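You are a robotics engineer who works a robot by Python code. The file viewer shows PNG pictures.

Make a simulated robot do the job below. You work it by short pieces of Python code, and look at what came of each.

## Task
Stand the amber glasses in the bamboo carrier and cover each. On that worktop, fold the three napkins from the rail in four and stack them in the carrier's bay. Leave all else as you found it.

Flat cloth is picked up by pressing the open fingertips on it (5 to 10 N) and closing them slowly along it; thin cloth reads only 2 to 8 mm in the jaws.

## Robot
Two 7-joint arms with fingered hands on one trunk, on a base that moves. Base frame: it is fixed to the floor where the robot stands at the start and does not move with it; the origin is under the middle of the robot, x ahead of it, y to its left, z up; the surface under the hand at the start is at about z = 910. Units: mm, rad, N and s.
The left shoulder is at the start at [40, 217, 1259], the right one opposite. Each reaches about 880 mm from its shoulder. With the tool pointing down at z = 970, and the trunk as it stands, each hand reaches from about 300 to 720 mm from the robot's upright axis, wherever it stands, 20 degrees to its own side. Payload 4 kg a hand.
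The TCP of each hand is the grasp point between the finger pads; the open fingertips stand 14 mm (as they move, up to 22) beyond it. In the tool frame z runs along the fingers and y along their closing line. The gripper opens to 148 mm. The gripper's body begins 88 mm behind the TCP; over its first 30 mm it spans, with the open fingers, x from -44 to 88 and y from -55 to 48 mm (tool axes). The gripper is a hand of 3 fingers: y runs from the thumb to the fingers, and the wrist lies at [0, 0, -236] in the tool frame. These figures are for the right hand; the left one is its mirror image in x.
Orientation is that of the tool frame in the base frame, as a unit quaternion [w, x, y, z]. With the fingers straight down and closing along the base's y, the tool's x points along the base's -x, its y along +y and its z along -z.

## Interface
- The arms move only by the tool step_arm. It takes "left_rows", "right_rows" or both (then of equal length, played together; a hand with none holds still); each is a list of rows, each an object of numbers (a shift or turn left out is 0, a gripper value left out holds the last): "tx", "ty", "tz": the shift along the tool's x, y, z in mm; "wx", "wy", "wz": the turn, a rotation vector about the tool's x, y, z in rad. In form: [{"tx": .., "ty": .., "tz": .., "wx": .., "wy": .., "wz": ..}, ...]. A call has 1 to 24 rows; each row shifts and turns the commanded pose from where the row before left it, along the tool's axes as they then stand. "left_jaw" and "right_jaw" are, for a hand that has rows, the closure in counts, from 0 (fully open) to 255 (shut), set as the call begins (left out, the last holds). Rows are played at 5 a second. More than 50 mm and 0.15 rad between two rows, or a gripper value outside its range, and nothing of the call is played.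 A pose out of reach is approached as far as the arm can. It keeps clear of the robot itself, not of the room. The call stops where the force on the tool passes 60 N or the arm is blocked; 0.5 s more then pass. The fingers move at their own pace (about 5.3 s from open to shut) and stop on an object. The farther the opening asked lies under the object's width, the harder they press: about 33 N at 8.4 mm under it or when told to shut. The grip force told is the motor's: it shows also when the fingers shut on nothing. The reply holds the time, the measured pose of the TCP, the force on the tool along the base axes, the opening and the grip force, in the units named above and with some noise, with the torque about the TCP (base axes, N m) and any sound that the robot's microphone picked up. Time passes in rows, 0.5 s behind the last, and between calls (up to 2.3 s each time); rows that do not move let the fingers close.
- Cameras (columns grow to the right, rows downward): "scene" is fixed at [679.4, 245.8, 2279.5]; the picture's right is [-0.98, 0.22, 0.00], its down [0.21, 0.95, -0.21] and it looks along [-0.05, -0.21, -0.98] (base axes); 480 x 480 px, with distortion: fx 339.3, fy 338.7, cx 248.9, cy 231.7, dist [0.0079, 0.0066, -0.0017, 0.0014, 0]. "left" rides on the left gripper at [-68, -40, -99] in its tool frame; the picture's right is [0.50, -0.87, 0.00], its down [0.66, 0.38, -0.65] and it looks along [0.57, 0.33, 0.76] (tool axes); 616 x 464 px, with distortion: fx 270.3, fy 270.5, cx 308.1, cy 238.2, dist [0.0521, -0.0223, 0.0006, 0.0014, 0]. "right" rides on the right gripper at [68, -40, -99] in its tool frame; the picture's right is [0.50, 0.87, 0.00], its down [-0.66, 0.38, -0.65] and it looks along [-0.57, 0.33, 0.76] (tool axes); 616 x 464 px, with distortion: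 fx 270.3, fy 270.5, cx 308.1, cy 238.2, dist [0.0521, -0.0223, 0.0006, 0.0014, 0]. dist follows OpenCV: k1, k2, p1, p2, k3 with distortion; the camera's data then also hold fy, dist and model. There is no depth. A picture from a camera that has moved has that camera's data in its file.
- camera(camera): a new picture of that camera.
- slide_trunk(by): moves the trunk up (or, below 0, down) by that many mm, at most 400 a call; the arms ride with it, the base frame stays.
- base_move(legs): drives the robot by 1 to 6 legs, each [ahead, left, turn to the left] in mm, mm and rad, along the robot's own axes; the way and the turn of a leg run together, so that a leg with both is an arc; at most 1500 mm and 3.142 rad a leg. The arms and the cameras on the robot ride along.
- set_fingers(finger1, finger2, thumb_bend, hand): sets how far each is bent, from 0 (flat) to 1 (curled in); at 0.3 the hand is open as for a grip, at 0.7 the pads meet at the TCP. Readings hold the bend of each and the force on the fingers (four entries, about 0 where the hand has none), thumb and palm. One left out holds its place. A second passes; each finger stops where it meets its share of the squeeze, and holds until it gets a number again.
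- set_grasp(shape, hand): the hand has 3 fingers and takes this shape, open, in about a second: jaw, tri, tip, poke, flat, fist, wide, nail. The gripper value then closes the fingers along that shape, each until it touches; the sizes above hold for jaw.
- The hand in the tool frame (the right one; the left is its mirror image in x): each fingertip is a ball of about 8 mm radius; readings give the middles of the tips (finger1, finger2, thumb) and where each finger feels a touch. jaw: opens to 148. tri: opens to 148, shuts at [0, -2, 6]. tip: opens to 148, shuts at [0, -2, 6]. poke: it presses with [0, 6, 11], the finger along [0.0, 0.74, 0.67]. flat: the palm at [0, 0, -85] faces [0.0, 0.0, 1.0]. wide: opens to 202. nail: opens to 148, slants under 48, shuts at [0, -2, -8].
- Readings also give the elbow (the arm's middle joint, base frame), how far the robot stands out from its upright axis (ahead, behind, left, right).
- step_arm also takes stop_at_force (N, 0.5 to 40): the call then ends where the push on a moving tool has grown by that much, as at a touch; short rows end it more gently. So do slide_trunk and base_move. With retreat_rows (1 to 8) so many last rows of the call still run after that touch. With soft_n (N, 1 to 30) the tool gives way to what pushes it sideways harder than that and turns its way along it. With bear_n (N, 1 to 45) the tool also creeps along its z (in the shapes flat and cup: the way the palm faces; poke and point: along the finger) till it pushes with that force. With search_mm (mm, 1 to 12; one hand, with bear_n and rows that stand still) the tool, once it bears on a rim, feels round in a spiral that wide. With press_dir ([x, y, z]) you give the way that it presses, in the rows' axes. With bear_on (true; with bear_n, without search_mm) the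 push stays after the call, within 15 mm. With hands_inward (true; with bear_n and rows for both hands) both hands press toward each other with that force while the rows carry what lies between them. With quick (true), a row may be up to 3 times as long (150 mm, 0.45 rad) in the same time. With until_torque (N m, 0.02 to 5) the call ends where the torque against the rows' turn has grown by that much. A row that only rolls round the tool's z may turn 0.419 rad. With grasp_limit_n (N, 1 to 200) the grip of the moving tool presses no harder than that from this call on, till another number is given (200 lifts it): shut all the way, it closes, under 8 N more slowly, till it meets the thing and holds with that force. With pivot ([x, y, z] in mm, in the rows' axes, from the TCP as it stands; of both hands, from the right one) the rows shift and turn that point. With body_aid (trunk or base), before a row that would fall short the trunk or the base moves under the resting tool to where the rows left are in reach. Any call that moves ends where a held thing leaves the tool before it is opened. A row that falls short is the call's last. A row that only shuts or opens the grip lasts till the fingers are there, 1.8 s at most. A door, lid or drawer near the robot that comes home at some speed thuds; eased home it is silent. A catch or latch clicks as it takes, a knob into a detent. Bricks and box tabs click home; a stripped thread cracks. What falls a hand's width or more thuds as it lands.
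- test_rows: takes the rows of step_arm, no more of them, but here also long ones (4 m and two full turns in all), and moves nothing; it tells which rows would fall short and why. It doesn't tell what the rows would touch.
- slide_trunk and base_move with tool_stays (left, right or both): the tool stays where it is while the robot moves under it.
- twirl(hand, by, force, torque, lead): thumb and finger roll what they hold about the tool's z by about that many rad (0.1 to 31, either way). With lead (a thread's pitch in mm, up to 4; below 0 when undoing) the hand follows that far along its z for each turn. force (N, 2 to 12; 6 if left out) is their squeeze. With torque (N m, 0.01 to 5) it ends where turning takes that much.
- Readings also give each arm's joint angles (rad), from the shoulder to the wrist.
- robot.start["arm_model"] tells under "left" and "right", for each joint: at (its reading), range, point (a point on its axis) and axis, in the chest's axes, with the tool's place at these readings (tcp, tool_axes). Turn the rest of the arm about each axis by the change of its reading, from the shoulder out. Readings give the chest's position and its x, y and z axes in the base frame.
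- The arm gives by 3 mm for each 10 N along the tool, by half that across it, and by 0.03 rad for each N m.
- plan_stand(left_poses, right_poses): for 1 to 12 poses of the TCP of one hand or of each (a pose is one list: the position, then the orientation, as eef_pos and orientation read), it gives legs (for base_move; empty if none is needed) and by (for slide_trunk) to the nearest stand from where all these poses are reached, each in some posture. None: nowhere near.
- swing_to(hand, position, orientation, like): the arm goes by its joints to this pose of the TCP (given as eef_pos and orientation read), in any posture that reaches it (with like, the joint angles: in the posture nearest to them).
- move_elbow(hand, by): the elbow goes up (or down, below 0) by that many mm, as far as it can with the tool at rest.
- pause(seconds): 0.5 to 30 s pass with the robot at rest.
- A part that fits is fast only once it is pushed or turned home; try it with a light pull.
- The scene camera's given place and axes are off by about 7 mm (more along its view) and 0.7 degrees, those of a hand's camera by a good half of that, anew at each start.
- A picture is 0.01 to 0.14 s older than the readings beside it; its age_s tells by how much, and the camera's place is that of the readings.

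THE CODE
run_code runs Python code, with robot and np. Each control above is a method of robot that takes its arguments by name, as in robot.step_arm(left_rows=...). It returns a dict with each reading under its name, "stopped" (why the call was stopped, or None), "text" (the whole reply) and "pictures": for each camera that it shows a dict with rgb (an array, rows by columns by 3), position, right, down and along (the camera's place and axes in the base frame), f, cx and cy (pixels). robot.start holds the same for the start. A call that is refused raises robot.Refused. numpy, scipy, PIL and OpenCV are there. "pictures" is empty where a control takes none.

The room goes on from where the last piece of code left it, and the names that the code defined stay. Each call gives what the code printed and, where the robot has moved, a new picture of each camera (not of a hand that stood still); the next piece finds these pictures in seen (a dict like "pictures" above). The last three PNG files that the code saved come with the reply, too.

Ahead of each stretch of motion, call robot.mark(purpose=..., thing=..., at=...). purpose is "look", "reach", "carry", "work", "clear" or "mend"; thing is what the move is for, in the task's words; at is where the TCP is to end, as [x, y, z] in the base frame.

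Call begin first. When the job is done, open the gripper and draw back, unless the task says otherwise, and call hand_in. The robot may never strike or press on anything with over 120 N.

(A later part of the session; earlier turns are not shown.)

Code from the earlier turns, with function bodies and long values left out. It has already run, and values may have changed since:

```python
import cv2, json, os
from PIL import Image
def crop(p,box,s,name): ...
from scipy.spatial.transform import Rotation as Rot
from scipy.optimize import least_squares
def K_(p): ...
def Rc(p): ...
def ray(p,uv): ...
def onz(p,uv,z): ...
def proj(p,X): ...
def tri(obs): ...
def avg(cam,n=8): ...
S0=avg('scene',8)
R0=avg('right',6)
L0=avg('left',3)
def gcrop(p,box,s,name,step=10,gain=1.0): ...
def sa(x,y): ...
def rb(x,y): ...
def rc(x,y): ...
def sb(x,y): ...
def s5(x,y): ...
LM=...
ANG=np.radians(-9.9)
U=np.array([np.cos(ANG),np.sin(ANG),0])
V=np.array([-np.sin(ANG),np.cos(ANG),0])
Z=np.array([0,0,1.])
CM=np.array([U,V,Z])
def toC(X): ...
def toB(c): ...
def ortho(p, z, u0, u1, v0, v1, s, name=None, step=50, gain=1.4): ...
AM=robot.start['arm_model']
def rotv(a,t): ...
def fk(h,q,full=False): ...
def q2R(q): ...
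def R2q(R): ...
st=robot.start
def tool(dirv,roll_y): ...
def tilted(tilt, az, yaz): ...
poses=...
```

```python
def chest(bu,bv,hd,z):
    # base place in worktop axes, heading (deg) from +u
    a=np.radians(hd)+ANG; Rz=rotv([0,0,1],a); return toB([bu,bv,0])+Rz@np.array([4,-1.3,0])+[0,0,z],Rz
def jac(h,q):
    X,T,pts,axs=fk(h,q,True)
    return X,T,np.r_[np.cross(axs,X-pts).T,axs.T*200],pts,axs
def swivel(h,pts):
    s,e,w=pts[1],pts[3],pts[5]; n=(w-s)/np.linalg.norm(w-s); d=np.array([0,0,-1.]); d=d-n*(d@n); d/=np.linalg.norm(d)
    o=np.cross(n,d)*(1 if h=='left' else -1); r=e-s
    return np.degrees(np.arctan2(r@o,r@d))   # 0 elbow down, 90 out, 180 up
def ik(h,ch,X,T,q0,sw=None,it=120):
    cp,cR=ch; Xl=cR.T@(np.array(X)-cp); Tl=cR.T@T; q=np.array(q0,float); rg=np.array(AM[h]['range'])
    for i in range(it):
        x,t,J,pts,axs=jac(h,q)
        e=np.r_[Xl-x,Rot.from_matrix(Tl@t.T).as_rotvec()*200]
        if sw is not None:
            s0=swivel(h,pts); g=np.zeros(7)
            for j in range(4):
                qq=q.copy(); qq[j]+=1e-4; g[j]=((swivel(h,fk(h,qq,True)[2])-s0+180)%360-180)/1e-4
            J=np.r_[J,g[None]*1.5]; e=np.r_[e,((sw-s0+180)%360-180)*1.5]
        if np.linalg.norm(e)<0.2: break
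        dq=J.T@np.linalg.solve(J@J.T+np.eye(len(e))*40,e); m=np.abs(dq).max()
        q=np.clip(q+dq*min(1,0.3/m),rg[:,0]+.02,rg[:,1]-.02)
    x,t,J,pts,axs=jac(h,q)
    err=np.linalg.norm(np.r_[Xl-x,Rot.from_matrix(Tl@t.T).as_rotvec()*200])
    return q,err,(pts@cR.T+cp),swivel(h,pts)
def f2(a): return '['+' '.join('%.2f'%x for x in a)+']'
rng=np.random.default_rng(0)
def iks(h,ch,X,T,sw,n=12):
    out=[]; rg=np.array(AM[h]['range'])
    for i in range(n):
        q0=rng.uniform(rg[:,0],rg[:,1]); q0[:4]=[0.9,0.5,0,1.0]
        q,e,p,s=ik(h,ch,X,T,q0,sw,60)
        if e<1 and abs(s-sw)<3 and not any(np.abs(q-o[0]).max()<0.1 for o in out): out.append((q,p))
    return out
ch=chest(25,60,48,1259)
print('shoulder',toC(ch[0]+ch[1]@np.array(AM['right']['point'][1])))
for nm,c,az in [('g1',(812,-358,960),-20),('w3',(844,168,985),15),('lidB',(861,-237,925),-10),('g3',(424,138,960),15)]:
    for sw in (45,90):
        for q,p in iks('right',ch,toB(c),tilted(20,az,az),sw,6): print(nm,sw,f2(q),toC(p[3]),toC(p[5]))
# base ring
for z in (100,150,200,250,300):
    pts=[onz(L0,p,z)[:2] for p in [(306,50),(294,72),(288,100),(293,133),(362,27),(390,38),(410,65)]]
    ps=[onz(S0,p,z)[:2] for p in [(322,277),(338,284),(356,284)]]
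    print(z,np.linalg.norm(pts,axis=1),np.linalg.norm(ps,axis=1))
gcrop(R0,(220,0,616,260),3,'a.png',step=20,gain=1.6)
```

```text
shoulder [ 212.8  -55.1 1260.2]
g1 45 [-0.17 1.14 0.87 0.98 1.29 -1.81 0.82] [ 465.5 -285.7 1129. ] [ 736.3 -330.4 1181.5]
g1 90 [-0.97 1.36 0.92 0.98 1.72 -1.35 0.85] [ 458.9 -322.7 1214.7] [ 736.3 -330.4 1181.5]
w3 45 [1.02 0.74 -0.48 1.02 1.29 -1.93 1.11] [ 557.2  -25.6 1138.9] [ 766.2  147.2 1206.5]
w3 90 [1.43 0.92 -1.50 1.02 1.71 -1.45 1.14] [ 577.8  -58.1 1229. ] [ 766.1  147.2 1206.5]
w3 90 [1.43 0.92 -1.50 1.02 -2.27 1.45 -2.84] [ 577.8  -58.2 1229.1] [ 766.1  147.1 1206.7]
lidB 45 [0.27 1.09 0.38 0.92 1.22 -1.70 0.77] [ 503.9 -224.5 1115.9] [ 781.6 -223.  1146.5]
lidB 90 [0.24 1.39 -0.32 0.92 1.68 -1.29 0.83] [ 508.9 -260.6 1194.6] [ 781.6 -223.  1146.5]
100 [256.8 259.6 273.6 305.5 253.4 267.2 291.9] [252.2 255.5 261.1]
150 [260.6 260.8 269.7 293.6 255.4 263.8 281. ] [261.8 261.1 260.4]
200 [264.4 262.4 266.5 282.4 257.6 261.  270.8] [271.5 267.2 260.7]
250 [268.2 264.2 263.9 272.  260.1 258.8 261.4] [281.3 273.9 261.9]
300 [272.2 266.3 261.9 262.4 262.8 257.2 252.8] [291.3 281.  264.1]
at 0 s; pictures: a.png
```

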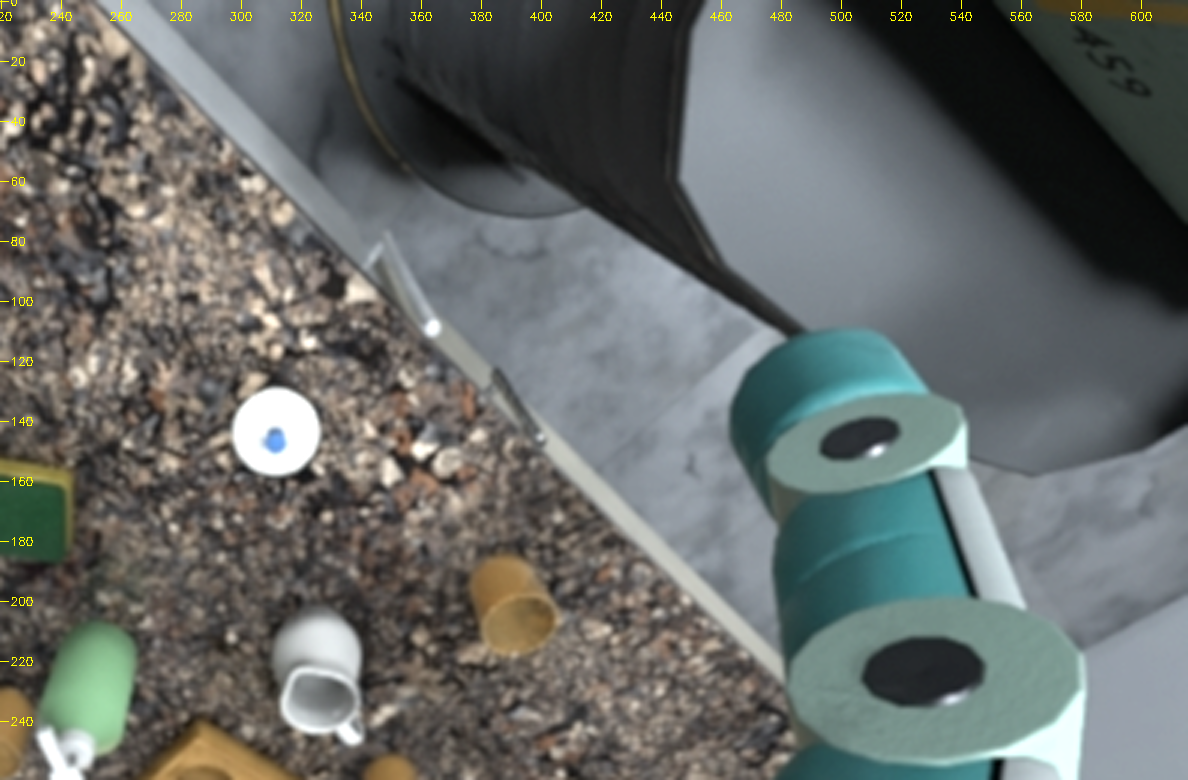

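```python
def circ(c,r,z,n=60):
    a=np.linspace(0,2*np.pi,n); return toB(np.c_[c[0]+r*np.cos(a),c[1]+r*np.sin(a),np.full(n,z)])
def overlay(p,curves,box,s,name=None,gain=1.4,col=(0,255,255),step=20):
    x0,y0,x1,y1=[int(b) for b in box]; H,W=p['rgb'].shape[:2]; x0=max(x0,0);y0=max(y0,0);x1=min(x1,W);y1=min(y1,H)
    im=np.clip(p['rgb'].astype(float)*gain,0,255).astype(np.uint8)
    im=np.ascontiguousarray(cv2.resize(im[y0:y1,x0:x1],None,fx=s,fy=s,interpolation=cv2.INTER_CUBIC))
    for c in curves:
        uv=(proj(p,np.array(c).reshape(-1,3))-[x0,y0]+0.5)*s
        for a in uv:
            if -5<a[0]<im.shape[1]+5 and -5<a[1]<im.shape[0]+5: cv2.circle(im,(int(a[0]),int(a[1])),1,col,-1)
    if step:
        for u in range((x0+step-1)//step*step,x1,step):
            X=int((u-x0+0.5)*s); cv2.line(im,(X,0),(X,8),(255,255,0),1); cv2.putText(im,str(u),(X-12,20),0,0.38,(255,255,0),1)
        for v in range((y0+step-1)//step*step,y1,step):
            Y=int((v-y0+0.5)*s); cv2.line(im,(0,Y),(8,Y),(255,255,0),1); cv2.putText(im,str(v),(10,Y+4),0,0.38,(255,255,0),1)
    if name: Image.fromarray(im).save(name)
    return im
def tile(ims,name,cols=3):
    H=max(i.shape[0] for i in ims);W=max(i.shape[1] for i in ims); rows=(len(ims)+cols-1)//cols
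    o=np.zeros((H*rows,W*min(cols,len(ims)),3),np.uint8)
    for k,i in enumerate(ims): o[k//cols*H:k//cols*H+i.shape[0],k%cols*W:k%cols*W+i.shape[1]]=i
    Image.fromarray(o).save(name)
def around(p,c,half,curves,s=8,**k):
    uv=proj(p,toB(c)); return overlay(p,curves,(uv[0]-half,uv[1]-half,uv[0]+half,uv[1]+half),s,**k)
G={'g1':(812,-358),'g2':(814.8,-107.8),'g3':(424.2,138.5),'g4':(642.1,232)}
def gl(c,z0=910,n=30): return [circ(c,27.5,z0+70,n),circ(c,22,z0,n)]
ims=[]
for p in (S0,R0):
    for k in G: ims.append(around(p,(*G[k],945),22,gl(G[k]),8))
ims.append(around(L0,(*G['g3'],945),30,gl(G['g3']),5.8))
tile(ims,'a.png',4)
print('g1',toC(onz(S0,sa(289,131),980)))
ch0=(np.array(st['chest position']),np.array(st['chest axes']).T)
q0=np.array(st['right_joint angles'])
print(swivel('right',fk('right',q0,True)[2]))
Tg=tilted(20,30,150)
for sw in (45,60,90,120):
  for q,p in iks('right',ch0,toB((404,126,1090)),Tg,sw,10):
    path=np.array([toC(ch0[0]+ch0[1]@fk('right',q0+(q-q0)*t)[0]) for t in np.linspace(0,1,7)])
    print(sw,f2(q),toC(p[3]),path.round(0).tolist())
```

```text
g1 [ 809.1 -364.6  980. ]
100.19224564563105
90 [1.66 0.16 -1.48 2.05 -2.44 1.96 1.93] [ 439.8 -172.6 1294.2] [[329.0, -189.0, 1407.0], [361.0, -329.0, 1358.0], [393.0, -380.0, 1244.0], [444.0, -304.0, 1138.0], [474.0, -142.0, 1096.0], [451.0, 22.0, 1096.0], [404.0, 126.0, 1090.0]]
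90 [1.66 0.16 -1.48 2.05 1.99 -1.96 0.08] [ 439.8 -172.4 1294.2] [[329.0, -189.0, 1407.0], [359.0, -212.0, 1416.0], [422.0, -241.0, 1486.0], [555.0, -277.0, 1482.0], [658.0, -109.0, 1359.0], [543.0, 126.0, 1208.0], [404.0, 126.0, 1090.0]]
120 [2.05 0.11 -1.90 2.05 1.89 -1.32 -0.13] [ 403.9 -163.  1418.1] [[329.0, -189.0, 1407.0], [341.0, -228.0, 1408.0], [389.0, -237.0, 1461.0], [498.0, -218.0, 1490.0], [574.0, -19.0, 1438.0], [470.0, 200.0, 1273.0], [404.0, 126.0, 1090.0]]
120 [2.05 0.11 -1.90 2.05 -2.00 1.32 2.27] [ 403.9 -163.1 1418.2] [[329.0, -189.0, 1407.0], [367.0, -328.0, 1360.0], [414.0, -362.0, 1251.0], [475.0, -249.0, 1168.0], [483.0, -59.0, 1150.0], [427.0, 89.0, 1136.0], [404.0, 126.0, 1090.0]]
at 0 s; pictures: a.png
```

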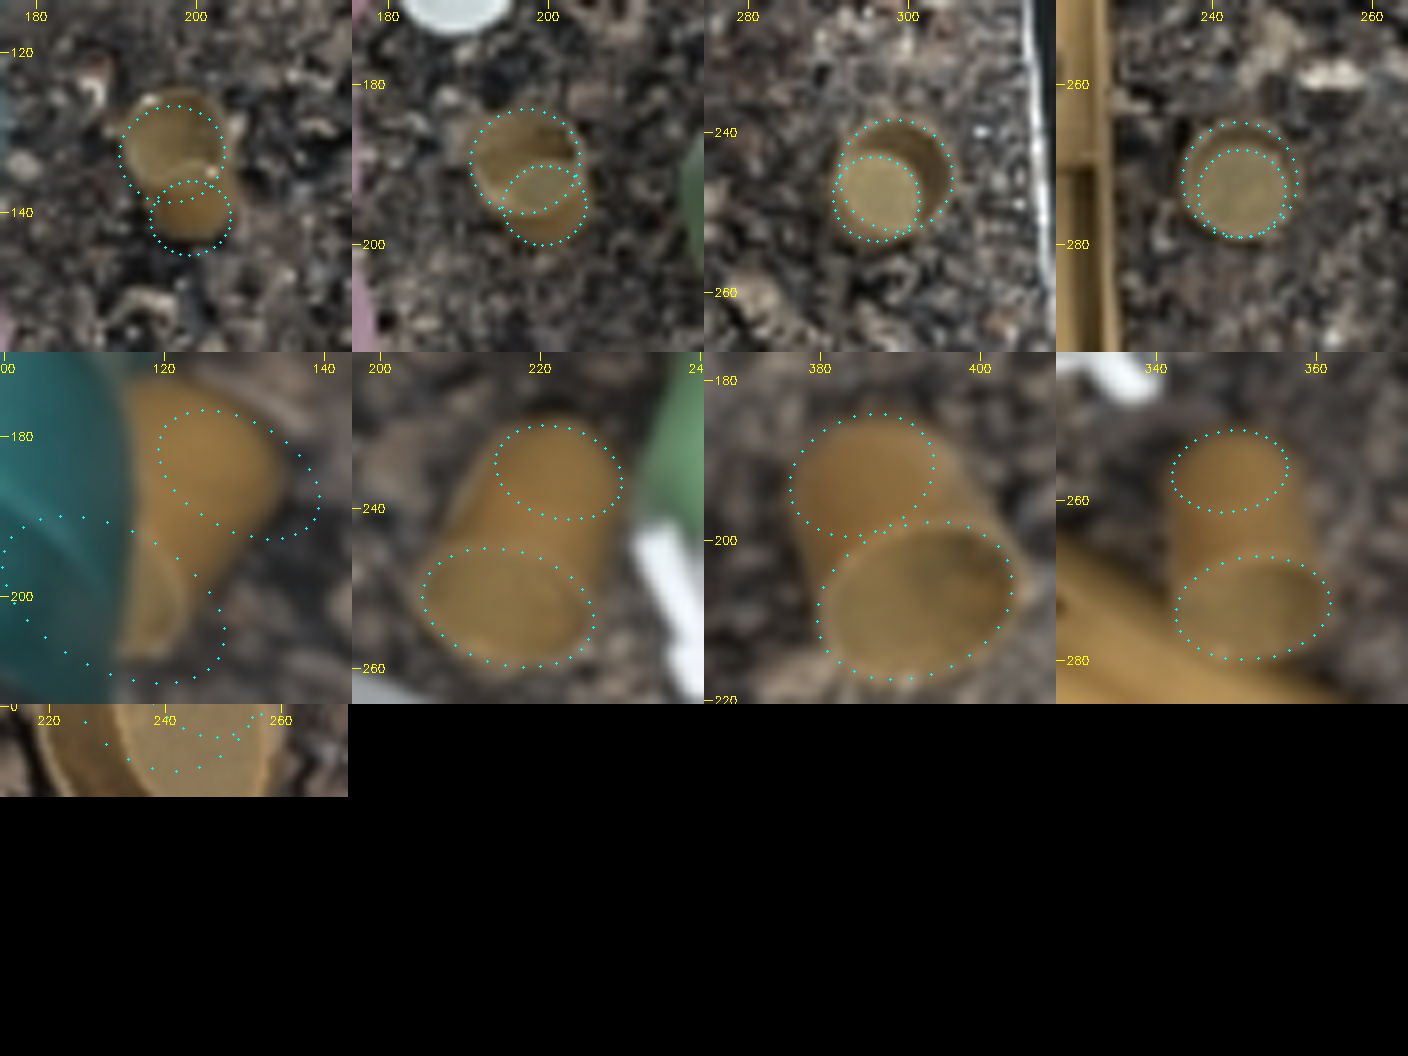

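```python
CAMP={'right':np.array([68,-40,-99.]),'left':np.array([-68,-40,-99.])}
VIEWS={'S0':('scene',S0),'R0':('right',R0),'L0':('left',L0)}
CAL={'scene':np.zeros(6),'right':np.zeros(6),'left':np.zeros(6)}; ZT=910.
def fix(p,cam,c=None):
    c=CAL[cam] if c is None else c
    R=Rc(p); q=dict(p); q['position']=np.array(p['position'])+R.T@c[:3]
    R2=Rot.from_rotvec(c[3:]).as_matrix().T@R
    q['right'],q['down'],q['along']=R2; return q
sift=cv2.SIFT_create(contrastThreshold=0.015)
BOX=(345,945,-545,660)
def feats(p,s=0.6):
    im=ortho(p,ZT,*BOX,s,step=0); g=cv2.cvtColor(im,cv2.COLOR_RGB2GRAY)
    hsv=cv2.cvtColor(cv2.blur(im,(5,5)),cv2.COLOR_RGB2HSV)
    m=((hsv[...,1]<85)&(cv2.blur(g,(9,9))<150)&(g>0)).astype(np.uint8); m=cv2.erode(m,np.ones((5,5)))
    return g,m
def match(a,b,s=0.6,R=26,W=13):
    (ca,pa),(cb,pb)=VIEWS[a],VIEWS[b]; pa=fix(pa,ca); pb=fix(pb,cb)
    ga,ma=feats(pa,s); gb,mb=feats(pb,s)
    def hp(g): g=g.astype(np.float32); return cv2.GaussianBlur(g,(0,0),1.6)-cv2.GaussianBlur(g,(0,0),7)
    ga=np.pad(hp(ga),R);gb=np.pad(hp(gb),R); out=[]
    for y in range(W,ma.shape[0]-W,W):
        for x in range(W,ma.shape[1]-W,W):
            if ma[y-W:y+W+1,x-W:x+W+1].mean()<.9 or mb[y-W:y+W+1,x-W:x+W+1].mean()<.6: continue
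            t=ga[y+R-W:y+R+W+1,x+R-W:x+R+W+1]
            if t.std()<2.5: continue
            r=cv2.matchTemplate(gb[y-W:y+2*R+W+1,x-W:x+2*R+W+1],t,cv2.TM_CCOEFF_NORMED)
            _,mx,_,(i,j)=cv2.minMaxLoc(r)
            if mx<0.8 or i in(0,2*R) or j in(0,2*R): continue
            di=.5*(r[j,i-1]-r[j,i+1])/(r[j,i-1]-2*mx+r[j,i+1]); dj=.5*(r[j-1,i]-r[j+1,i])/(r[j-1,i]-2*mx+r[j+1,i])
            Xa=toB([BOX[1]-(y+.5)/s,BOX[3]-(x+.5)/s,ZT]); Xb=toB([BOX[1]-(y+j+dj-R+.5)/s,BOX[3]-(x+i+di-R+.5)/s,ZT])
            out.append(np.r_[proj(pa,Xa),proj(pb,Xb),toC(Xb-Xa)[:2]])
    out=np.array(out).reshape(-1,6)
    if len(out): print(a,b,len(out),'median shift',np.median(out[:,4:],0),'sd',out[:,4:].std(0))
    return out
MT={}
for a,b in [('S0','R0'),('S0','L0'),('R0','L0')]: MT[a,b]=match(a,b)
tile([ortho(p,910,300,650,-50,550,1.5) for p in (S0,R0,L0)],'a.png',1)
```

```text
S0 R0 517 median shift [-2.3 -1.4] sd [1.9 1.8]
S0 L0 74 median shift [-16.4  11.5] sd [0.3 1. ]
R0 L0 68 median shift [-15.3  11.2] sd [0.6 1. ]
at 0 s; pictures: a.png
```

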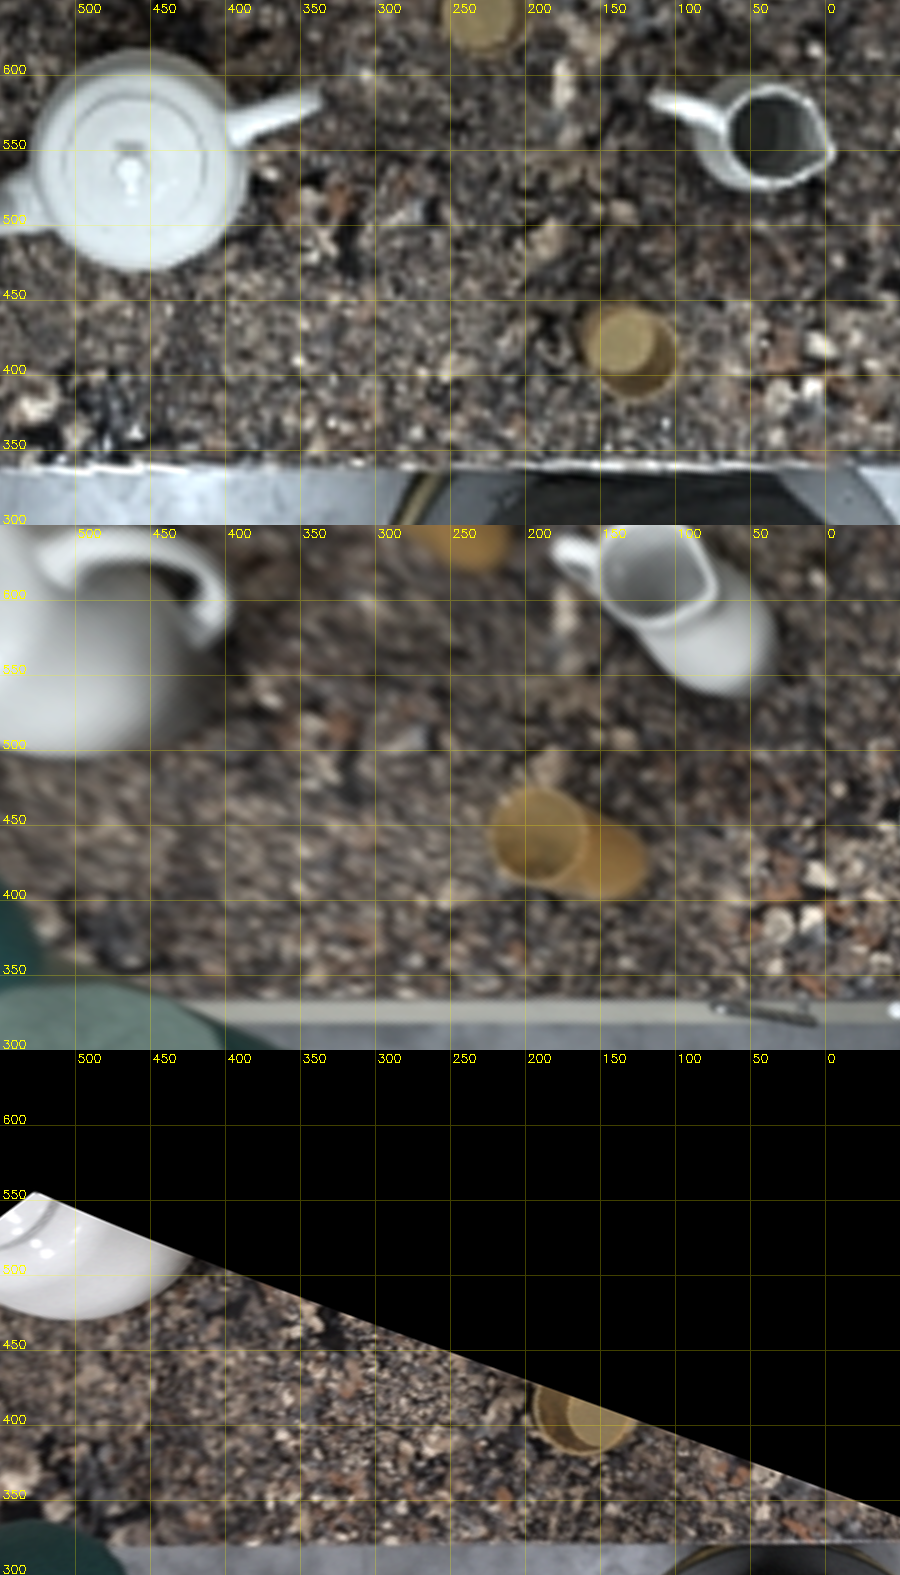

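```python
def ball(p,X,r,n=40):
    d=X-p['position']; D=np.linalg.norm(d); d/=D; a=np.cross(d,[0.3,0.2,1]); a/=np.linalg.norm(a); b=np.cross(d,a)
    t=np.linspace(0,2*np.pi,n); rr=r*np.sqrt(1-(r/D)**2); return X-d*r*r/D+rr*(np.cos(t)[:,None]*a+np.sin(t)[:,None]*b)
def tipsW(rd,h): return np.array(rd[h+'_fingertips'])@q2R(rd[h+'_orientation']).T+rd[h+'_eef_pos']
ims=[]
for h,p in (('right',R0),('left',L0)):
    for X in tipsW(st,h):
        uv=proj(p,X); print(h,uv)
        ims.append(overlay(p,[ball(p,X,8)],(uv[0]-35,uv[1]-35,uv[0]+35,uv[1]+35),6,step=10,gain=1.8))
tile(ims,'a.png',3)
cur=[ball(S0,X,8,14) for h in('left','right') for X in tipsW(st,h)]
overlay(S0,cur,(305,65,405,225),7,'b.png',step=10,gain=1.6)
```

```text
right [498.5 132. ]
right [309.  317.1]
right [119.9 132.8]
left [119.7 132.1]
left [309.1 316.4]
left [499.6 130.3]
at 0 s; pictures: a.png, b.png
```

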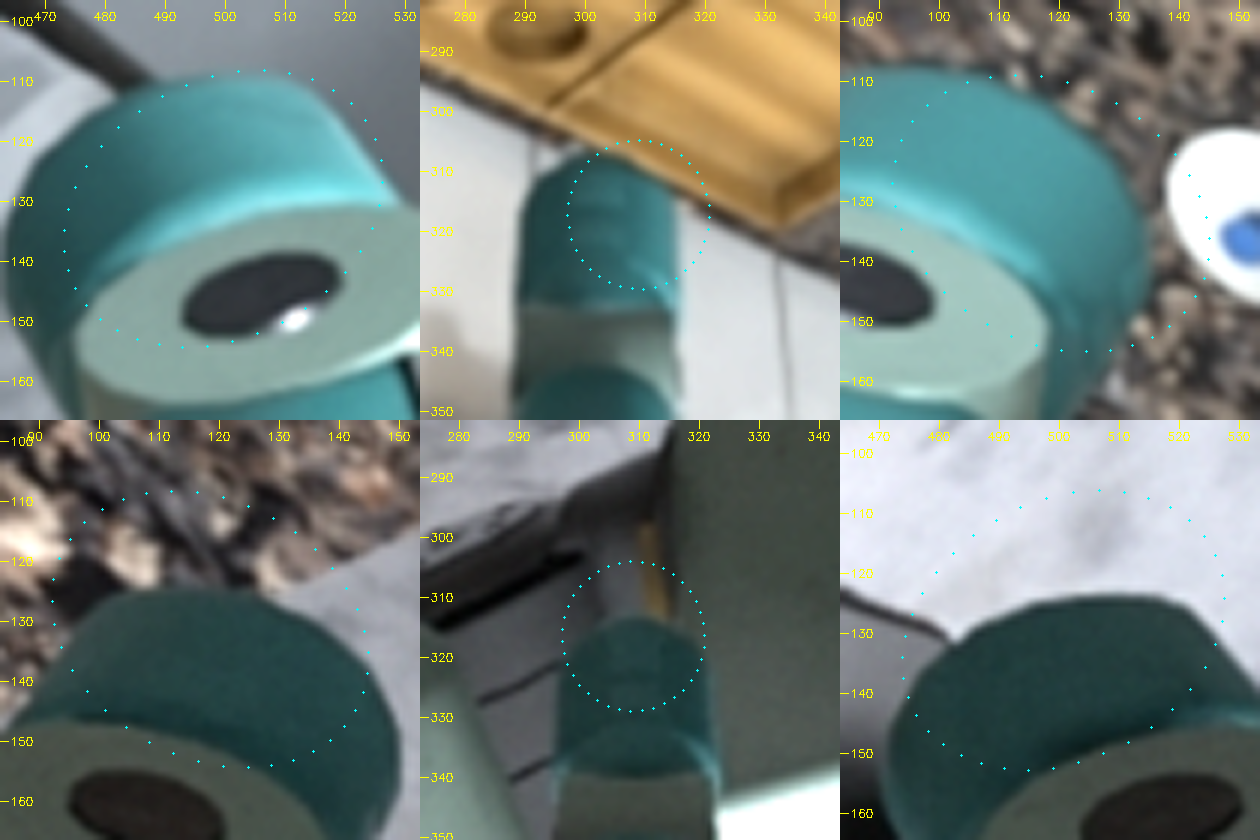

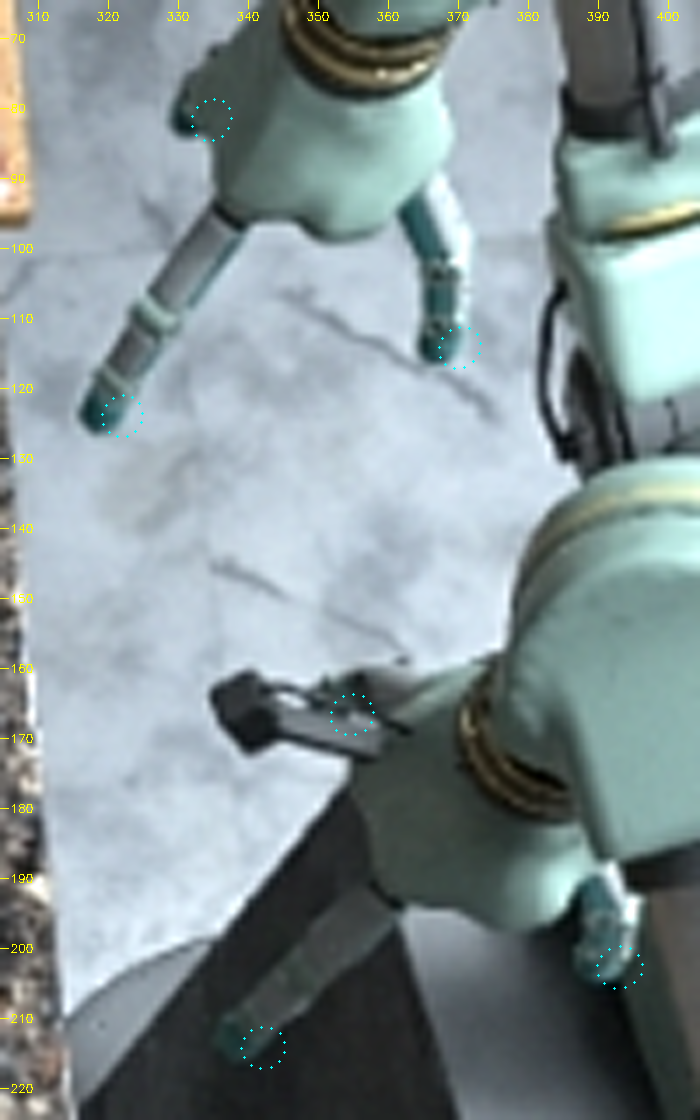

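```python
tr,tl=tipsW(st,'right'),tipsW(st,'left')
PTS=[('S0',tr[1],(319,123.3),.6),('S0',tr[0],(367.3,113.8),.6),('S0',tr[2],(332,81),.8),('S0',tl[0],(338.6,212.3),.7),('S0',tl[1],(390,202),.8),
     ('R0',tr[1],(302.3,320),1.5),('L0',tl[1],(309.2,326),1.5),('R0',tr[0],(492,134),3),('R0',tr[2],(108,132),3),('L0',tl[0],(123,148),3),('L0',tl[2],(498,147),3)]
STAND={}   # view -> stand index (for odometry offsets)
ODO={}
def vfix(n,cal=None,odo=None):
    cam,p=VIEWS[n]; q=fix(p,cam,(cal or CAL)[cam])
    return q
def solve(verbose=True):
    global ZT
    def res(x):
        cal={'scene':x[:6],'right':x[6:12],'left':x[12:18]}; z=x[18]
        r=[x[:3]/[5,5,9],x[3:6]/.009,x[6:9]/3,x[9:12]/.006,x[12:15]/3,x[15:18]/.006,[(z-910)/4]]
        F={}
        for i,n in enumerate(names):
            q=vfix(n,cal); d=x[19+6*i:25+6*i]
            if VIEWS[n][0]!='scene': q=fix(q,None,d)
            r.append(d/[.6,.6,.6,.0015,.0015,.0015]); F[n]=q
        for (a,b),m in MT.items():
            if len(m)<6: continue
            e=(onz(F[a],m[:,:2],z)-onz(F[b],m[:,2:4],z))[:,:2]/(0.6*max(1,np.sqrt(len(m)/40)))
            nn=np.linalg.norm(e,axis=1,keepdims=True); r.append((e/np.sqrt(np.sqrt(1+nn**2))).ravel())
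        for n,X,uv,sg in PTS: r.append((proj(F[n],X)-uv)/sg)
        for zz in ZOBS: r.append([(z-zz)/0.7])
        return np.concatenate(r)
    names=list(VIEWS)
    x0=np.r_[CAL['scene'],CAL['right'],CAL['left'],ZT,np.zeros(6*len(names))]
    s=least_squares(res,x0,x_scale=np.r_[[1,1,1,.003,.003,.003]*3,1,[1,1,1,.003,.003,.003]*len(names)],max_nfev=15)
    x=s.x; CAL['scene']=x[:6];CAL['right']=x[6:12];CAL['left']=x[12:18]; ZT=x[18]
    sd=np.sqrt(np.diag(np.linalg.inv(s.jac.T@s.jac)))
    if verbose:
        for i,k in enumerate(CAL): print(k,CAL[k][:3],np.degrees(CAL[k][3:]).round(2).tolist(),'sd',sd[6*i:6*i+3],np.degrees(sd[6*i+3:6*i+6]).round(2).tolist())
        print('z',round(ZT,1),round(sd[18],1),'cost',round(s.cost,1))
    return {n:x[19+6*i:25+6*i] for i,n in enumerate(names)}
ZOBS=[]
solve()
S=vfix('S0');R=vfix('R0');L=vfix('L0')
for n,X,uv,sg in PTS: print(n,proj(vfix(n),X)-uv)
for k,(a,b) in LM.items():
    X,e=tri([(S,a),(R,b)]); print(k,toC(X),e)
print('front',[toC(onz(S,p,ZT)) for p in [s5(918,492),s5(968,1050),sb(1062,1090)]])
```

```text
scene [ 4.9  0.7 -8.5] [-0.23, 0.04, 0.06] sd [2.3 1.8 2.8] [0.07, 0.09, 0.14]
right [ 2.8 -1.4  1.5] [-0.14, 0.38, -0.1] sd [0.8 0.8 0.9] [0.09, 0.13, 0.13]
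left [ 0.6 -4.4 -1.5] [0.5, -0.12, -0.09] sd [0.8 0.9 1. ] [0.13, 0.15, 0.14]
z 908.4 1.6 cost 48.8
S0 [ 0.4 -0.2]
S0 [-0.1 -0.4]
S0 [0.1 0. ]
S0 [0.6 0.4]
S0 [-0.3 -0.7]
R0 [ 0.6 -0.9]
L0 [-0.5 -1.1]
R0 [-0.8  0.3]
R0 [-1.4  1.2]
L0 [-0.5 -0.3]
L0 [-2.5 -0.7]
lidA [ 640.7 -347.6  915.4] [0.8 0.8]
knobA [ 641.2 -346.8  932.1] [0.1 0.1]
lidB [ 855.1 -230.1  914.9] [0.3 0.3]
knobB [ 854.9 -229.8  929.9] [0.5 0.5]
lidC [442.3 -80.2 914.6] [0.3 0.3]
knobC [443.4 -80.5 931.6] [0.3 0.3]
lidD [786.3 607.3 916.4] [0.1 0.1]
w1 [839.6  92.4 933.4] [0.4 0.4]
w2 [754.3  92.  932.6] [0.5 0.5]
w3 [840.1 174.8 932.6] [0.5 0.5]
w4 [754.7 174.5 931.8] [0.7 0.7]
c1 [890.4  44.8 935.8] [2.5 2.5]
c2 [700.8  45.2 933. ] [2. 2.]
c3 [701.3 404.  935.7] [0.8 0.8]
c4 [888.7 403.8 937. ] [2.3 2.3]
g2top [ 809.5 -101.4  979.5] [0.5 0.5]
g3top [418.8 144.7 979.3] [0.6 0.6]
g4top [637.2 238.9 980.1] [0.4 0.4]
pump [ 696.   -71.7 1075.6] [0.7 0.7]
nozzle [ 665.3 -108.7 1074.4] [0.3 0.3]
sp1 [ 667.6 -225.8  935.4] [2.1 2.1]
sp2 [ 616.8 -257.5  934.7] [0.1 0.1]
sp3 [ 568.5 -177.6  935.2] [0.3 0.3]
sp4 [ 621.  -145.6  937.2] [1.3 1.3]
pinkL [ 859.5   87.1 1321.7] [3.9 3.9]
pinkLb [ 852.    90.  1185.2] [0.4 0.4]
pinkRb [ 847.6 -159.  1185. ] [2.7 2.7]
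yelR [ 861.   141.1 1321.4] [1.2 1.2]
yelL [ 860.2  399.6 1323.2] [3.2 3.2]
railend [ 862.3  440.2 1319.2] [0.8 0.8]
yelRb [ 848.6  158.7 1177.6] [1.5 1.5]
front [array([ 334.5, -541.7,  908.4]), array([333.4, -16.9, 908.4]), array([333.7, 786.9, 908.4])]
at 0 s; pictures: none, as the robot has not moved
```

```python
ch=chest(15,35,50,1259)
q0=np.array(st['right_joint angles'])
Tg=tilted(20,25,145)
for sw in (50,70,90):
  for q,p in iks('right',ch,toB((630,236,1075)),Tg,sw,8):
    path=np.array([toC(ch[0]+ch[1]@fk('right',q0+(q-q0)*t)[0]) for t in np.linspace(0,1,7)])
    print(sw,f2(q),toC(p[3]),path.round(0).tolist())
qq=np.array([1.2,0.6,-1,1.6,-2.4,1.9,1.8])
for nm,c,t,az in [('g4',(637,239,960),20,25),('w3',(840,175,975),20,20),('g1',(803,-357,960),20,-20),('w1',(840,92,975),20,15),('g2',(810,-101,960),12,-5),('w2',(754,92,975),12,15),('g3',(419,145,960),0,30),('lB',(855,-230,925),22,-15),('lA',(641,-347,925),20,-25),('lC',(443,-80,925),0,0)]:
    for sw in (60,90):
        q,e,p,s=ik('right',ch,toB(c),tilted(t,az,az+120),qq,sw); print(nm,sw,f2(q),round(e,1),toC(p[3]),toC(p[5]))
```

```text
70 [1.28 0.90 -1.03 1.82 1.94 -2.26 -0.08] [ 568.8  -62.  1205.5] [[388.0, 102.0, 1408.0], [418.0, 135.0, 1437.0], [496.0, 146.0, 1543.0], [683.0, 99.0, 1563.0], [822.0, 123.0, 1379.0], [757.0, 213.0, 1161.0], [630.0, 236.0, 1075.0]]
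90 [1.67 0.96 -1.60 1.82 1.88 -1.83 -0.22] [ 572.3  -76.8 1283.4] [[388.0, 102.0, 1408.0], [423.0, 116.0, 1427.0], [497.0, 131.0, 1507.0], [661.0, 115.0, 1525.0], [786.0, 170.0, 1373.0], [734.0, 261.0, 1172.0], [630.0, 236.0, 1075.0]]
90 [1.67 0.96 -1.60 1.82 -2.41 1.83 1.77] [ 572.3  -76.8 1283.4] [[388.0, 102.0, 1408.0], [502.0, 27.0, 1385.0], [585.0, -33.0, 1308.0], [631.0, -27.0, 1201.0], [643.0, 48.0, 1113.0], [635.0, 149.0, 1070.0], [630.0, 236.0, 1075.0]]
g4 60 [0.87 0.80 -0.74 1.78 -2.84 2.20 1.33] 76.5 [ 538.   -62.9 1104. ] [ 562.9  202.4 1188.2]
g4 90 [1.35 0.94 -1.51 1.77 -2.56 1.66 1.86] 0.1 [ 569.7  -73.  1210.3] [ 563.9  204.9 1181.5]
w3 60 [1.13 0.81 -0.80 0.93 -2.76 1.71 1.01] 0.0 [ 559.3  -40.3 1166.5] [ 764.1  147.4 1196.5]
w3 90 [1.41 0.89 -1.49 0.93 -2.22 1.40 1.25] 0.0 [ 570.6  -52.3 1223.4] [ 764.2  147.4 1196.5]
g1 60 [-0.46 1.18 0.91 1.07 -2.75 1.71 0.94] 0.2 [ 449.8 -323.4 1147.5] [ 727.1 -329.4 1181.6]
g1 90 [-1.07 1.32 1.02 1.07 -2.22 1.37 1.22] 0.0 [ 450.  -343.6 1214.4] [ 727.2 -329.4 1181.5]
w1 60 [0.95 0.97 -0.62 1.13 -2.80 1.79 1.03] 0.0 [ 554.7 -110.8 1151.9] [ 762.1   71.1 1196.5]
w1 90 [1.35 1.09 -1.43 1.13 -2.27 1.43 1.33] 0.0 [ 567.2 -127.4 1223. ] [ 762.1   71.1 1196.5]
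g2 60 [0.40 1.17 -0.03 1.25 -2.84 2.01 1.03] 3.7 [ 518.  -224.8 1140. ] [ 761.1  -96.7 1190.6]
g2 90 [0.83 1.41 -0.91 1.25 -2.27 1.58 1.37] 0.1 [ 527.  -246.6 1219.2] [ 761.1  -96.7 1190.5]
w2 60 [0.80 1.01 -0.51 1.44 -2.84 2.13 1.05] 17.2 [ 545.1 -137.8 1135.5] [ 706.5   79.2 1205.9]
w2 90 [1.34 1.18 -1.42 1.44 -2.30 1.63 1.45] 0.1 [ 561.5 -158.6 1227.3] [ 706.5   79.3 1205.6]
g3 60 [0.74 0.82 -0.73 2.36 -2.84 2.81 1.39] 74.8 [ 526.4  -86.8 1081.7] [ 421.7  142.8 1201.8]
g3 90 [1.34 0.99 -1.54 2.36 -2.38 1.87 2.17] 0.1 [ 569.1  -90.4 1209.3] [ 419.   144.9 1195.8]
lB 60 [0.11 1.17 0.27 1.03 -2.80 1.61 1.11] 0.0 [ 495.1 -257.4 1128.9] [ 769.6 -207.1 1143.5]
lB 90 [0.07 1.39 -0.16 1.03 -2.29 1.30 1.39] 0.0 [ 503.6 -277.2 1192.5] [ 769.6 -207.1 1143.5]
lA 60 [-0.79 0.75 1.19 1.82 -2.84 1.98 1.12] 36.0 [ 304.3 -375.9 1077.8] [ 567.3 -312.8 1148. ]
lA 90 [-1.13 0.89 1.17 1.82 -2.51 1.48 1.61] 60.1 [ 319.1 -407.7 1160.6] [ 577.6 -301.4 1158.8]
lC 60 [-0.50 0.86 0.62 2.49 -2.84 2.84 1.15] 99.1 [ 371.7 -325.2 1051.2] [ 464.7  -88.7 1167.4]
lC 90 [-0.93 1.18 0.64 2.49 -2.60 1.93 2.00] 23.9 [ 417.4 -358.8 1168.2] [ 459.6  -82.9 1153.7]
at 0 s; pictures: none, as the robot has not moved
```

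```python
def fl(a): return [float(x) for x in a]
RD=dict(st)
def upd(r,show=True,hands=('right',)):
    RD.update({k:v for k,v in r.items() if k!='pictures'})
    if show:
        for h in hands:
            if h+'_eef_pos' in r: print(h[0].upper(),'C',toC(r[h+'_eef_pos']),'F',toC(r[h+'_force']),'w',r[h+'_gripper_width'],'g',r[h+'_finger_force'],r.get(h+'_finger forces'),'q',f2(r[h+'_joint angles']),'el',toC(r[h+'_elbow']).round(0))
        print('  t',r.get('clock'),'stopped:',r.get('stopped'),[ (k,v) for k,v in r.items() if 'sound' in k or 'heard' in k])
    return r
robot.mark(purpose='reach',thing='amber glass by the carrier',at=fl(toB((630,236,1075))))
r=upd(robot.base_move(legs=[[31,23,0.70]]))
print(r['text'])
```

```text
R C [ 393.3   98.9 1404. ] F [0.5 0.2 0. ] w 148.0 g 0.1 [0.0, 0.0, 0.1, 0.0, 0.0, 0.0] q [-0.34 2.38 1.20 1.77 -1.59 2.48 1.62] el [ 448. -150. 1523.]
  t 2.8 stopped: None []
clock: 2.8
left_eef_pos: [247.5, 248.6, 1407.1]
left_orientation: [-0.002, -0.336, 0.942, 0.0]
left_force: [-0.1, 0.0, 0.2]
left_moment: [0.01, -0.02, 0.01]
left_gripper_width: 148.0
left_finger_force: 0.1
left_shape: jaw
left_bend: [0.3, 0.3, 0.3]
left_finger forces: [0.1, 0.0, 0.1, 0.0, 0.1, 0.0]
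left_fingertips: [[-71.0, 41.5, 6.2], [70.6, 40.6, 5.8], [-0.1, -82.1, 6.3]]
left_joint angles: [2.482, 0.262, -1.491, 1.541, -1.541, 2.347, -0.991]
left_elbow: [42.0, 414.0, 1546.0]
right_eef_pos: [404.4, 29.8, 1404.0]
right_orientation: [-0.002, -0.335, 0.942, 0.0]
right_force: [0.5, 0.1, 0.0]
right_moment: [0.0, 0.09, 0.0]
right_gripper_width: 148.0
right_finger_force: 0.1
right_shape: jaw
right_bend: [0.3, 0.3, 0.3]
right_finger forces: [0.0, 0.0, 0.1, 0.0, 0.0, 0.0]
right_fingertips: [[71.2, 41.0, 6.4], [-70.9, 40.9, 5.7], [0.1, -82.5, 5.7]]
right_joint angles: [-0.335, 2.379, 1.201, 1.772, -1.587, 2.482, 1.618]
right_elbow: [416.0, -225.0, 1523.0]
trunk travel left (down, up): [-429.0, 77.0]
robot x, y, heading: [19.5, 32.7, 0.686]
stands out: [410.0, 280.0, 340.0, 530.0]
chest position: [24.6, 33.1, 1258.5]
chest axes: [[0.7737, 0.6336, -0.0035], [-0.6336, 0.7737, 0.0007], [0.0031, 0.0016, 1.0]]
at 3 s; pictures: scene, right, left
```

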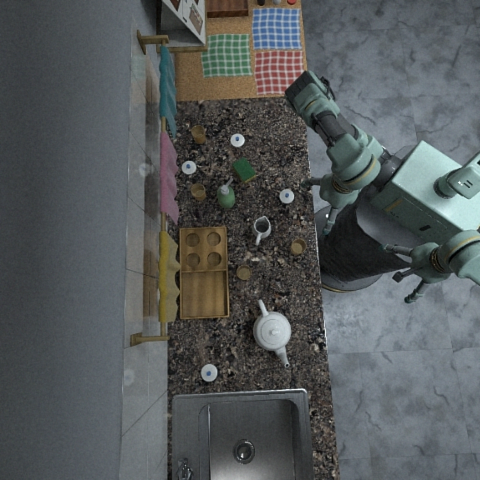

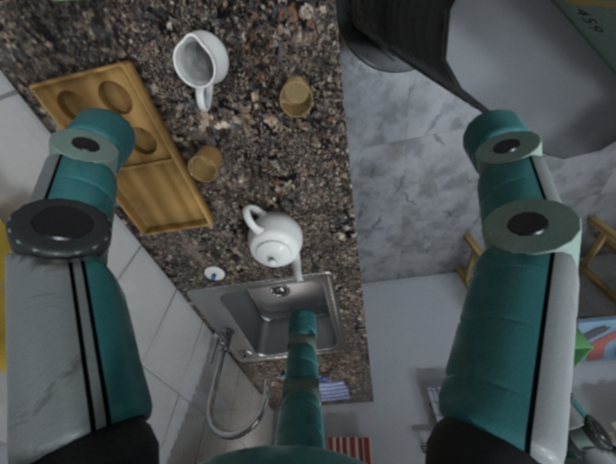

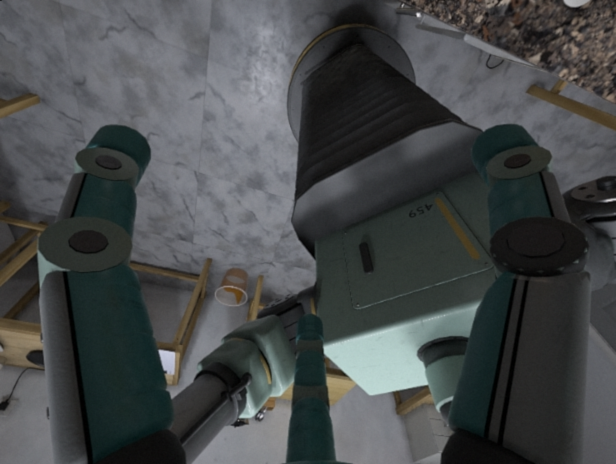

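```python
def addview(n,cam,k=3,others=('S0',),s=0.6):
    VIEWS[n]=(cam,avg(cam,k))
    for o in others:
        m=match(o,n,s); 
        if len(m)>=6:
            d=np.linalg.norm(m[:,4:]-np.median(m[:,4:],0),axis=1); MT[o,n]=m[d<8]
addview('R1','right',4,('S0','R0'))
solve()
def curchest(): return np.array(RD['chest position']),np.array(RD['chest axes']).T
# obstacles as upright cylinders in worktop axes: u,v,r,top
OBS={'soap':(696,-72,33,1035),'pump':(696,-72,16,1078),'nozzle':(672,-100,12,1078),'jug':(557,50,40,1005),'jugh':(575,100,15,1000),'teapot':(540,467,72,1050),'teah':(572,370,30,1030),'sponge':(619,-202,55,938)}
def spheres(h,ch,q,rt=82):
    X,T,pts,axs=fk(h,q,True); X=ch[1]@X+ch[0]; T=ch[1]@T; pts=pts@ch[1].T+ch[0]; o=[]
    for t in np.linspace(0.3,1,5): o.append(('upper',pts[1]+(pts[3]-pts[1])*t,55))
    o.append(('elbow',pts[3],68))
    for t in np.linspace(0.2,1,6): o.append(('fore',pts[3]+(pts[5]-pts[3])*t,48))
    o.append(('wrist',pts[5],58))
    for z,r in((-180,42),(-150,42),(-115,50)): o.append(('hand',X+T[:,2]*z,r))
    o.append(('cam',X+T@CAMP[h],17))
    for a in (30,150,270):
        d=np.array([np.cos(np.radians(a)),np.sin(np.radians(a)),0])
        for t in np.linspace(0,1,4): o.append(('fing',X+T@(d*(40+(rt-40)*t+10*np.sin(np.pi*t))+[0,0,-85+93*t]),11))
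    return o
def clearance(h,ch,q,rt=82,napk=True):
    best={}
    for nm,P,r in spheres(h,ch,q,rt):
        c=toC(P); ds={}
        for k,(u,v,R_,top) in OBS.items(): ds[k]=np.hypot(max(np.hypot(c[0]-u,c[1]-v)-R_,0),max(c[2]-top,0))-r
        ds['wall']=943-c[0]-r
        if napk: ds['napkin']=np.hypot(max(842-c[0],0),max(1175-c[2],c[2]-1335,0))-r
        else: ds['rail']=np.hypot(860-c[0],1320-c[2])-10-r
        for k,d in ds.items():
            if k not in best or d<best[k][0]: best[k]=(round(d),nm)
    return best
def minclear(h,ch,qs,rt=82,lim=45,napk=True):
    b={}
    for i,q in enumerate(qs):
        for k,v in clearance(h,ch,q,rt,napk).items():
            if k not in b or v[0]<b[k][0]: b[k]=v+(i,)
    return {k:v for k,v in b.items() if v[0]<lim}
ch=curchest(); q0=np.array(RD['right_joint angles'])
Xa=toB((625,236,1085)); Tg=tilted(20,25,145)
qa,e,p,s=ik('right',ch,Xa,Tg,[1.67,.96,-1.6,1.82,-2.41,1.83,1.77],92); print(f2(qa),e)
print(minclear('right',ch,[q0+(qa-q0)*t for t in np.linspace(0,1,25)],lim=90))
```

```text
S0 R1 305 median shift [-0.3 -0.1] sd [2.2 1.7]
R0 R1 264 median shift [-0.5  0.3] sd [1.3 2.5]
scene [ 4.1  1.7 -8.8] [-0.2, 0.08, 0.01] sd [2.1 1.5 2.3] [0.06, 0.09, 0.12]
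right [ 2.7 -1.4  0.9] [-0.13, 0.42, -0.13] sd [0.7 0.7 0.7] [0.07, 0.1, 0.11]
left [ 0.5 -4.4 -1.4] [0.47, -0.08, -0.11] sd [0.8 0.9 1. ] [0.13, 0.13, 0.13]
z 908.0 1.3 cost 83.5
[1.74 0.94 -1.66 1.82 -2.37 1.81 1.79] 0.0014251237521601295
{'soap': (44, 'fing', 16), 'pump': (22, 'fing', 15), 'nozzle': (35, 'fing', 14), 'jug': (64, 'fing', 19), 'jugh': (61, 'fing', 20), 'teah': (68, 'fing', 24)}
at 3 s; pictures: none, as the robot has not moved
```

```python
Xa=toB((610,232,1135))
qa,e,p,s=ik('right',ch,Xa,Tg,qa,95); print(f2(qa),e)
print(minclear('right',ch,[q0+(qa-q0)*t for t in np.linspace(0,1,25)],lim=90))
robot.mark(purpose='reach',thing='amber glass by the carrier',at=fl(Xa))
r=upd(robot.swing_to(hand='right',position=fl(Xa),orientation=R2q(Tg),like=fl(qa)))
addview('R2','right',4,('S0','R1'))
solve()
```

```text
[1.94 0.92 -1.77 1.85 -2.25 1.83 1.80] 0.024899344518602658
{'soap': (75, 'fing', 16), 'pump': (52, 'fing', 15), 'nozzle': (58, 'fing', 14)}
R C [ 610.2  232.  1134.6] F [-0.2 -0.   0.4] w 148.0 g 0.1 [0.0, 0.0, 0.1, 0.0, 0.0, 0.0] q [1.91 0.93 -1.72 1.86 -2.29 1.89 1.79] el [ 563.  -81. 1335.]
  t 9.5 stopped: None []
S0 R2 145 median shift [-0.6  0.1] sd [0.3 0.4]
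R1 R2 146 median shift [-0.7  0.4] sd [2.5 0.8]
scene [ 4.1  1.6 -7.4] [-0.19, 0.1, -0.01] sd [2.  1.3 1.4] [0.05, 0.09, 0.09]
right [ 2.8 -1.5  1.1] [-0.13, 0.43, -0.14] sd [0.6 0.7 0.7] [0.06, 0.08, 0.08]
left [ 0.5 -4.5 -1.5] [0.45, -0.06, -0.1] sd [0.8 0.9 1. ] [0.12, 0.12, 0.12]
z 908.6 1.0 cost 101.8
at 9 s; pictures: scene, right
```

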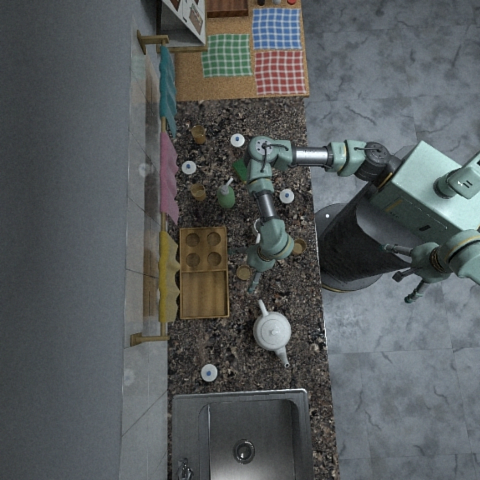

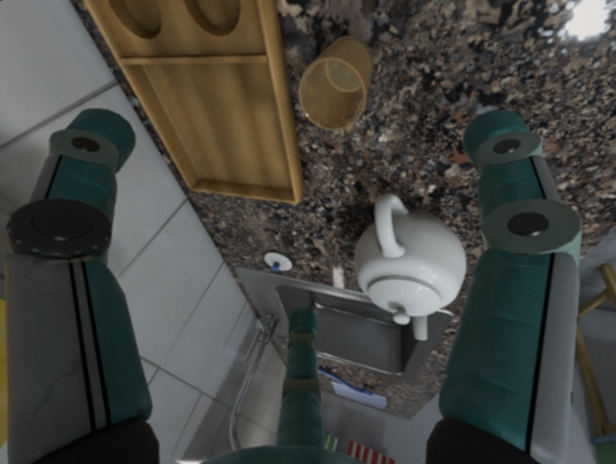

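```python
def gl(c,z0=None,n=40,rt=28,rb=24,H=70): 
    z0=ZT if z0 is None else z0
    return [circ(c,rt,z0+H,n),circ(c,rb,z0,n)]
S=vfix('S0');R=vfix('R0')
for k,(a,b) in LM.items():
    if k[0] in 'wgkl': X,e=tri([(S,a),(R,b)]); print(k,toC(X),e)
G={'g1':(803,-357),'g2':(809.5,-101.4),'g3':(418.8,144.7),'g4':(637.2,238.9)}
R2=vfix('R2');R1=vfix('R1')
tile([around(R2,(*G['g4'],950),60,gl(G['g4']),6,gain=1.8,step=10),around(R1,(*G['g4'],950),30,gl(G['g4']),12,gain=1.8,step=10)],'a.png',2)
W={'w1':(839.6,92.4),'w2':(754.3,92),'w3':(840.1,174.8),'w4':(754.7,174.5)}
cur=[circ(c,28,931,40) for c in W.values()]
overlay(R2,cur,(80,0,320,220),5,'b.png',gain=1.8)
overlay(R1,cur,(20,50,220,240),6,'c.png',gain=1.8)
```

```text
lidA [ 640.3 -347.4  915.6] [0.9 0.9]
knobA [ 640.9 -346.5  932.2] [0. 0.]
lidB [ 854.4 -229.5  915.2] [0.4 0.4]
knobB [ 854.3 -229.3  930.1] [0.3 0.3]
lidC [441.8 -80.3 914.9] [0.3 0.3]
knobC [442.9 -80.6 931.8] [0.4 0.4]
lidD [784.6 606.9 917. ] [0. 0.]
w1 [838.5  92.7 933.7] [0.4 0.4]
w2 [753.4  92.2 932.8] [0.5 0.5]
w3 [839.  175.1 932.9] [0.5 0.5]
w4 [753.7 174.6 932.1] [0.8 0.8]
g2top [ 808.9 -101.   979.6] [0.6 0.6]
g3top [418.  144.5 979.5] [0.5 0.5]
g4top [636.2 238.9 980.4] [0.4 0.4]
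at 9 s; pictures: a.png, b.png, c.png
```

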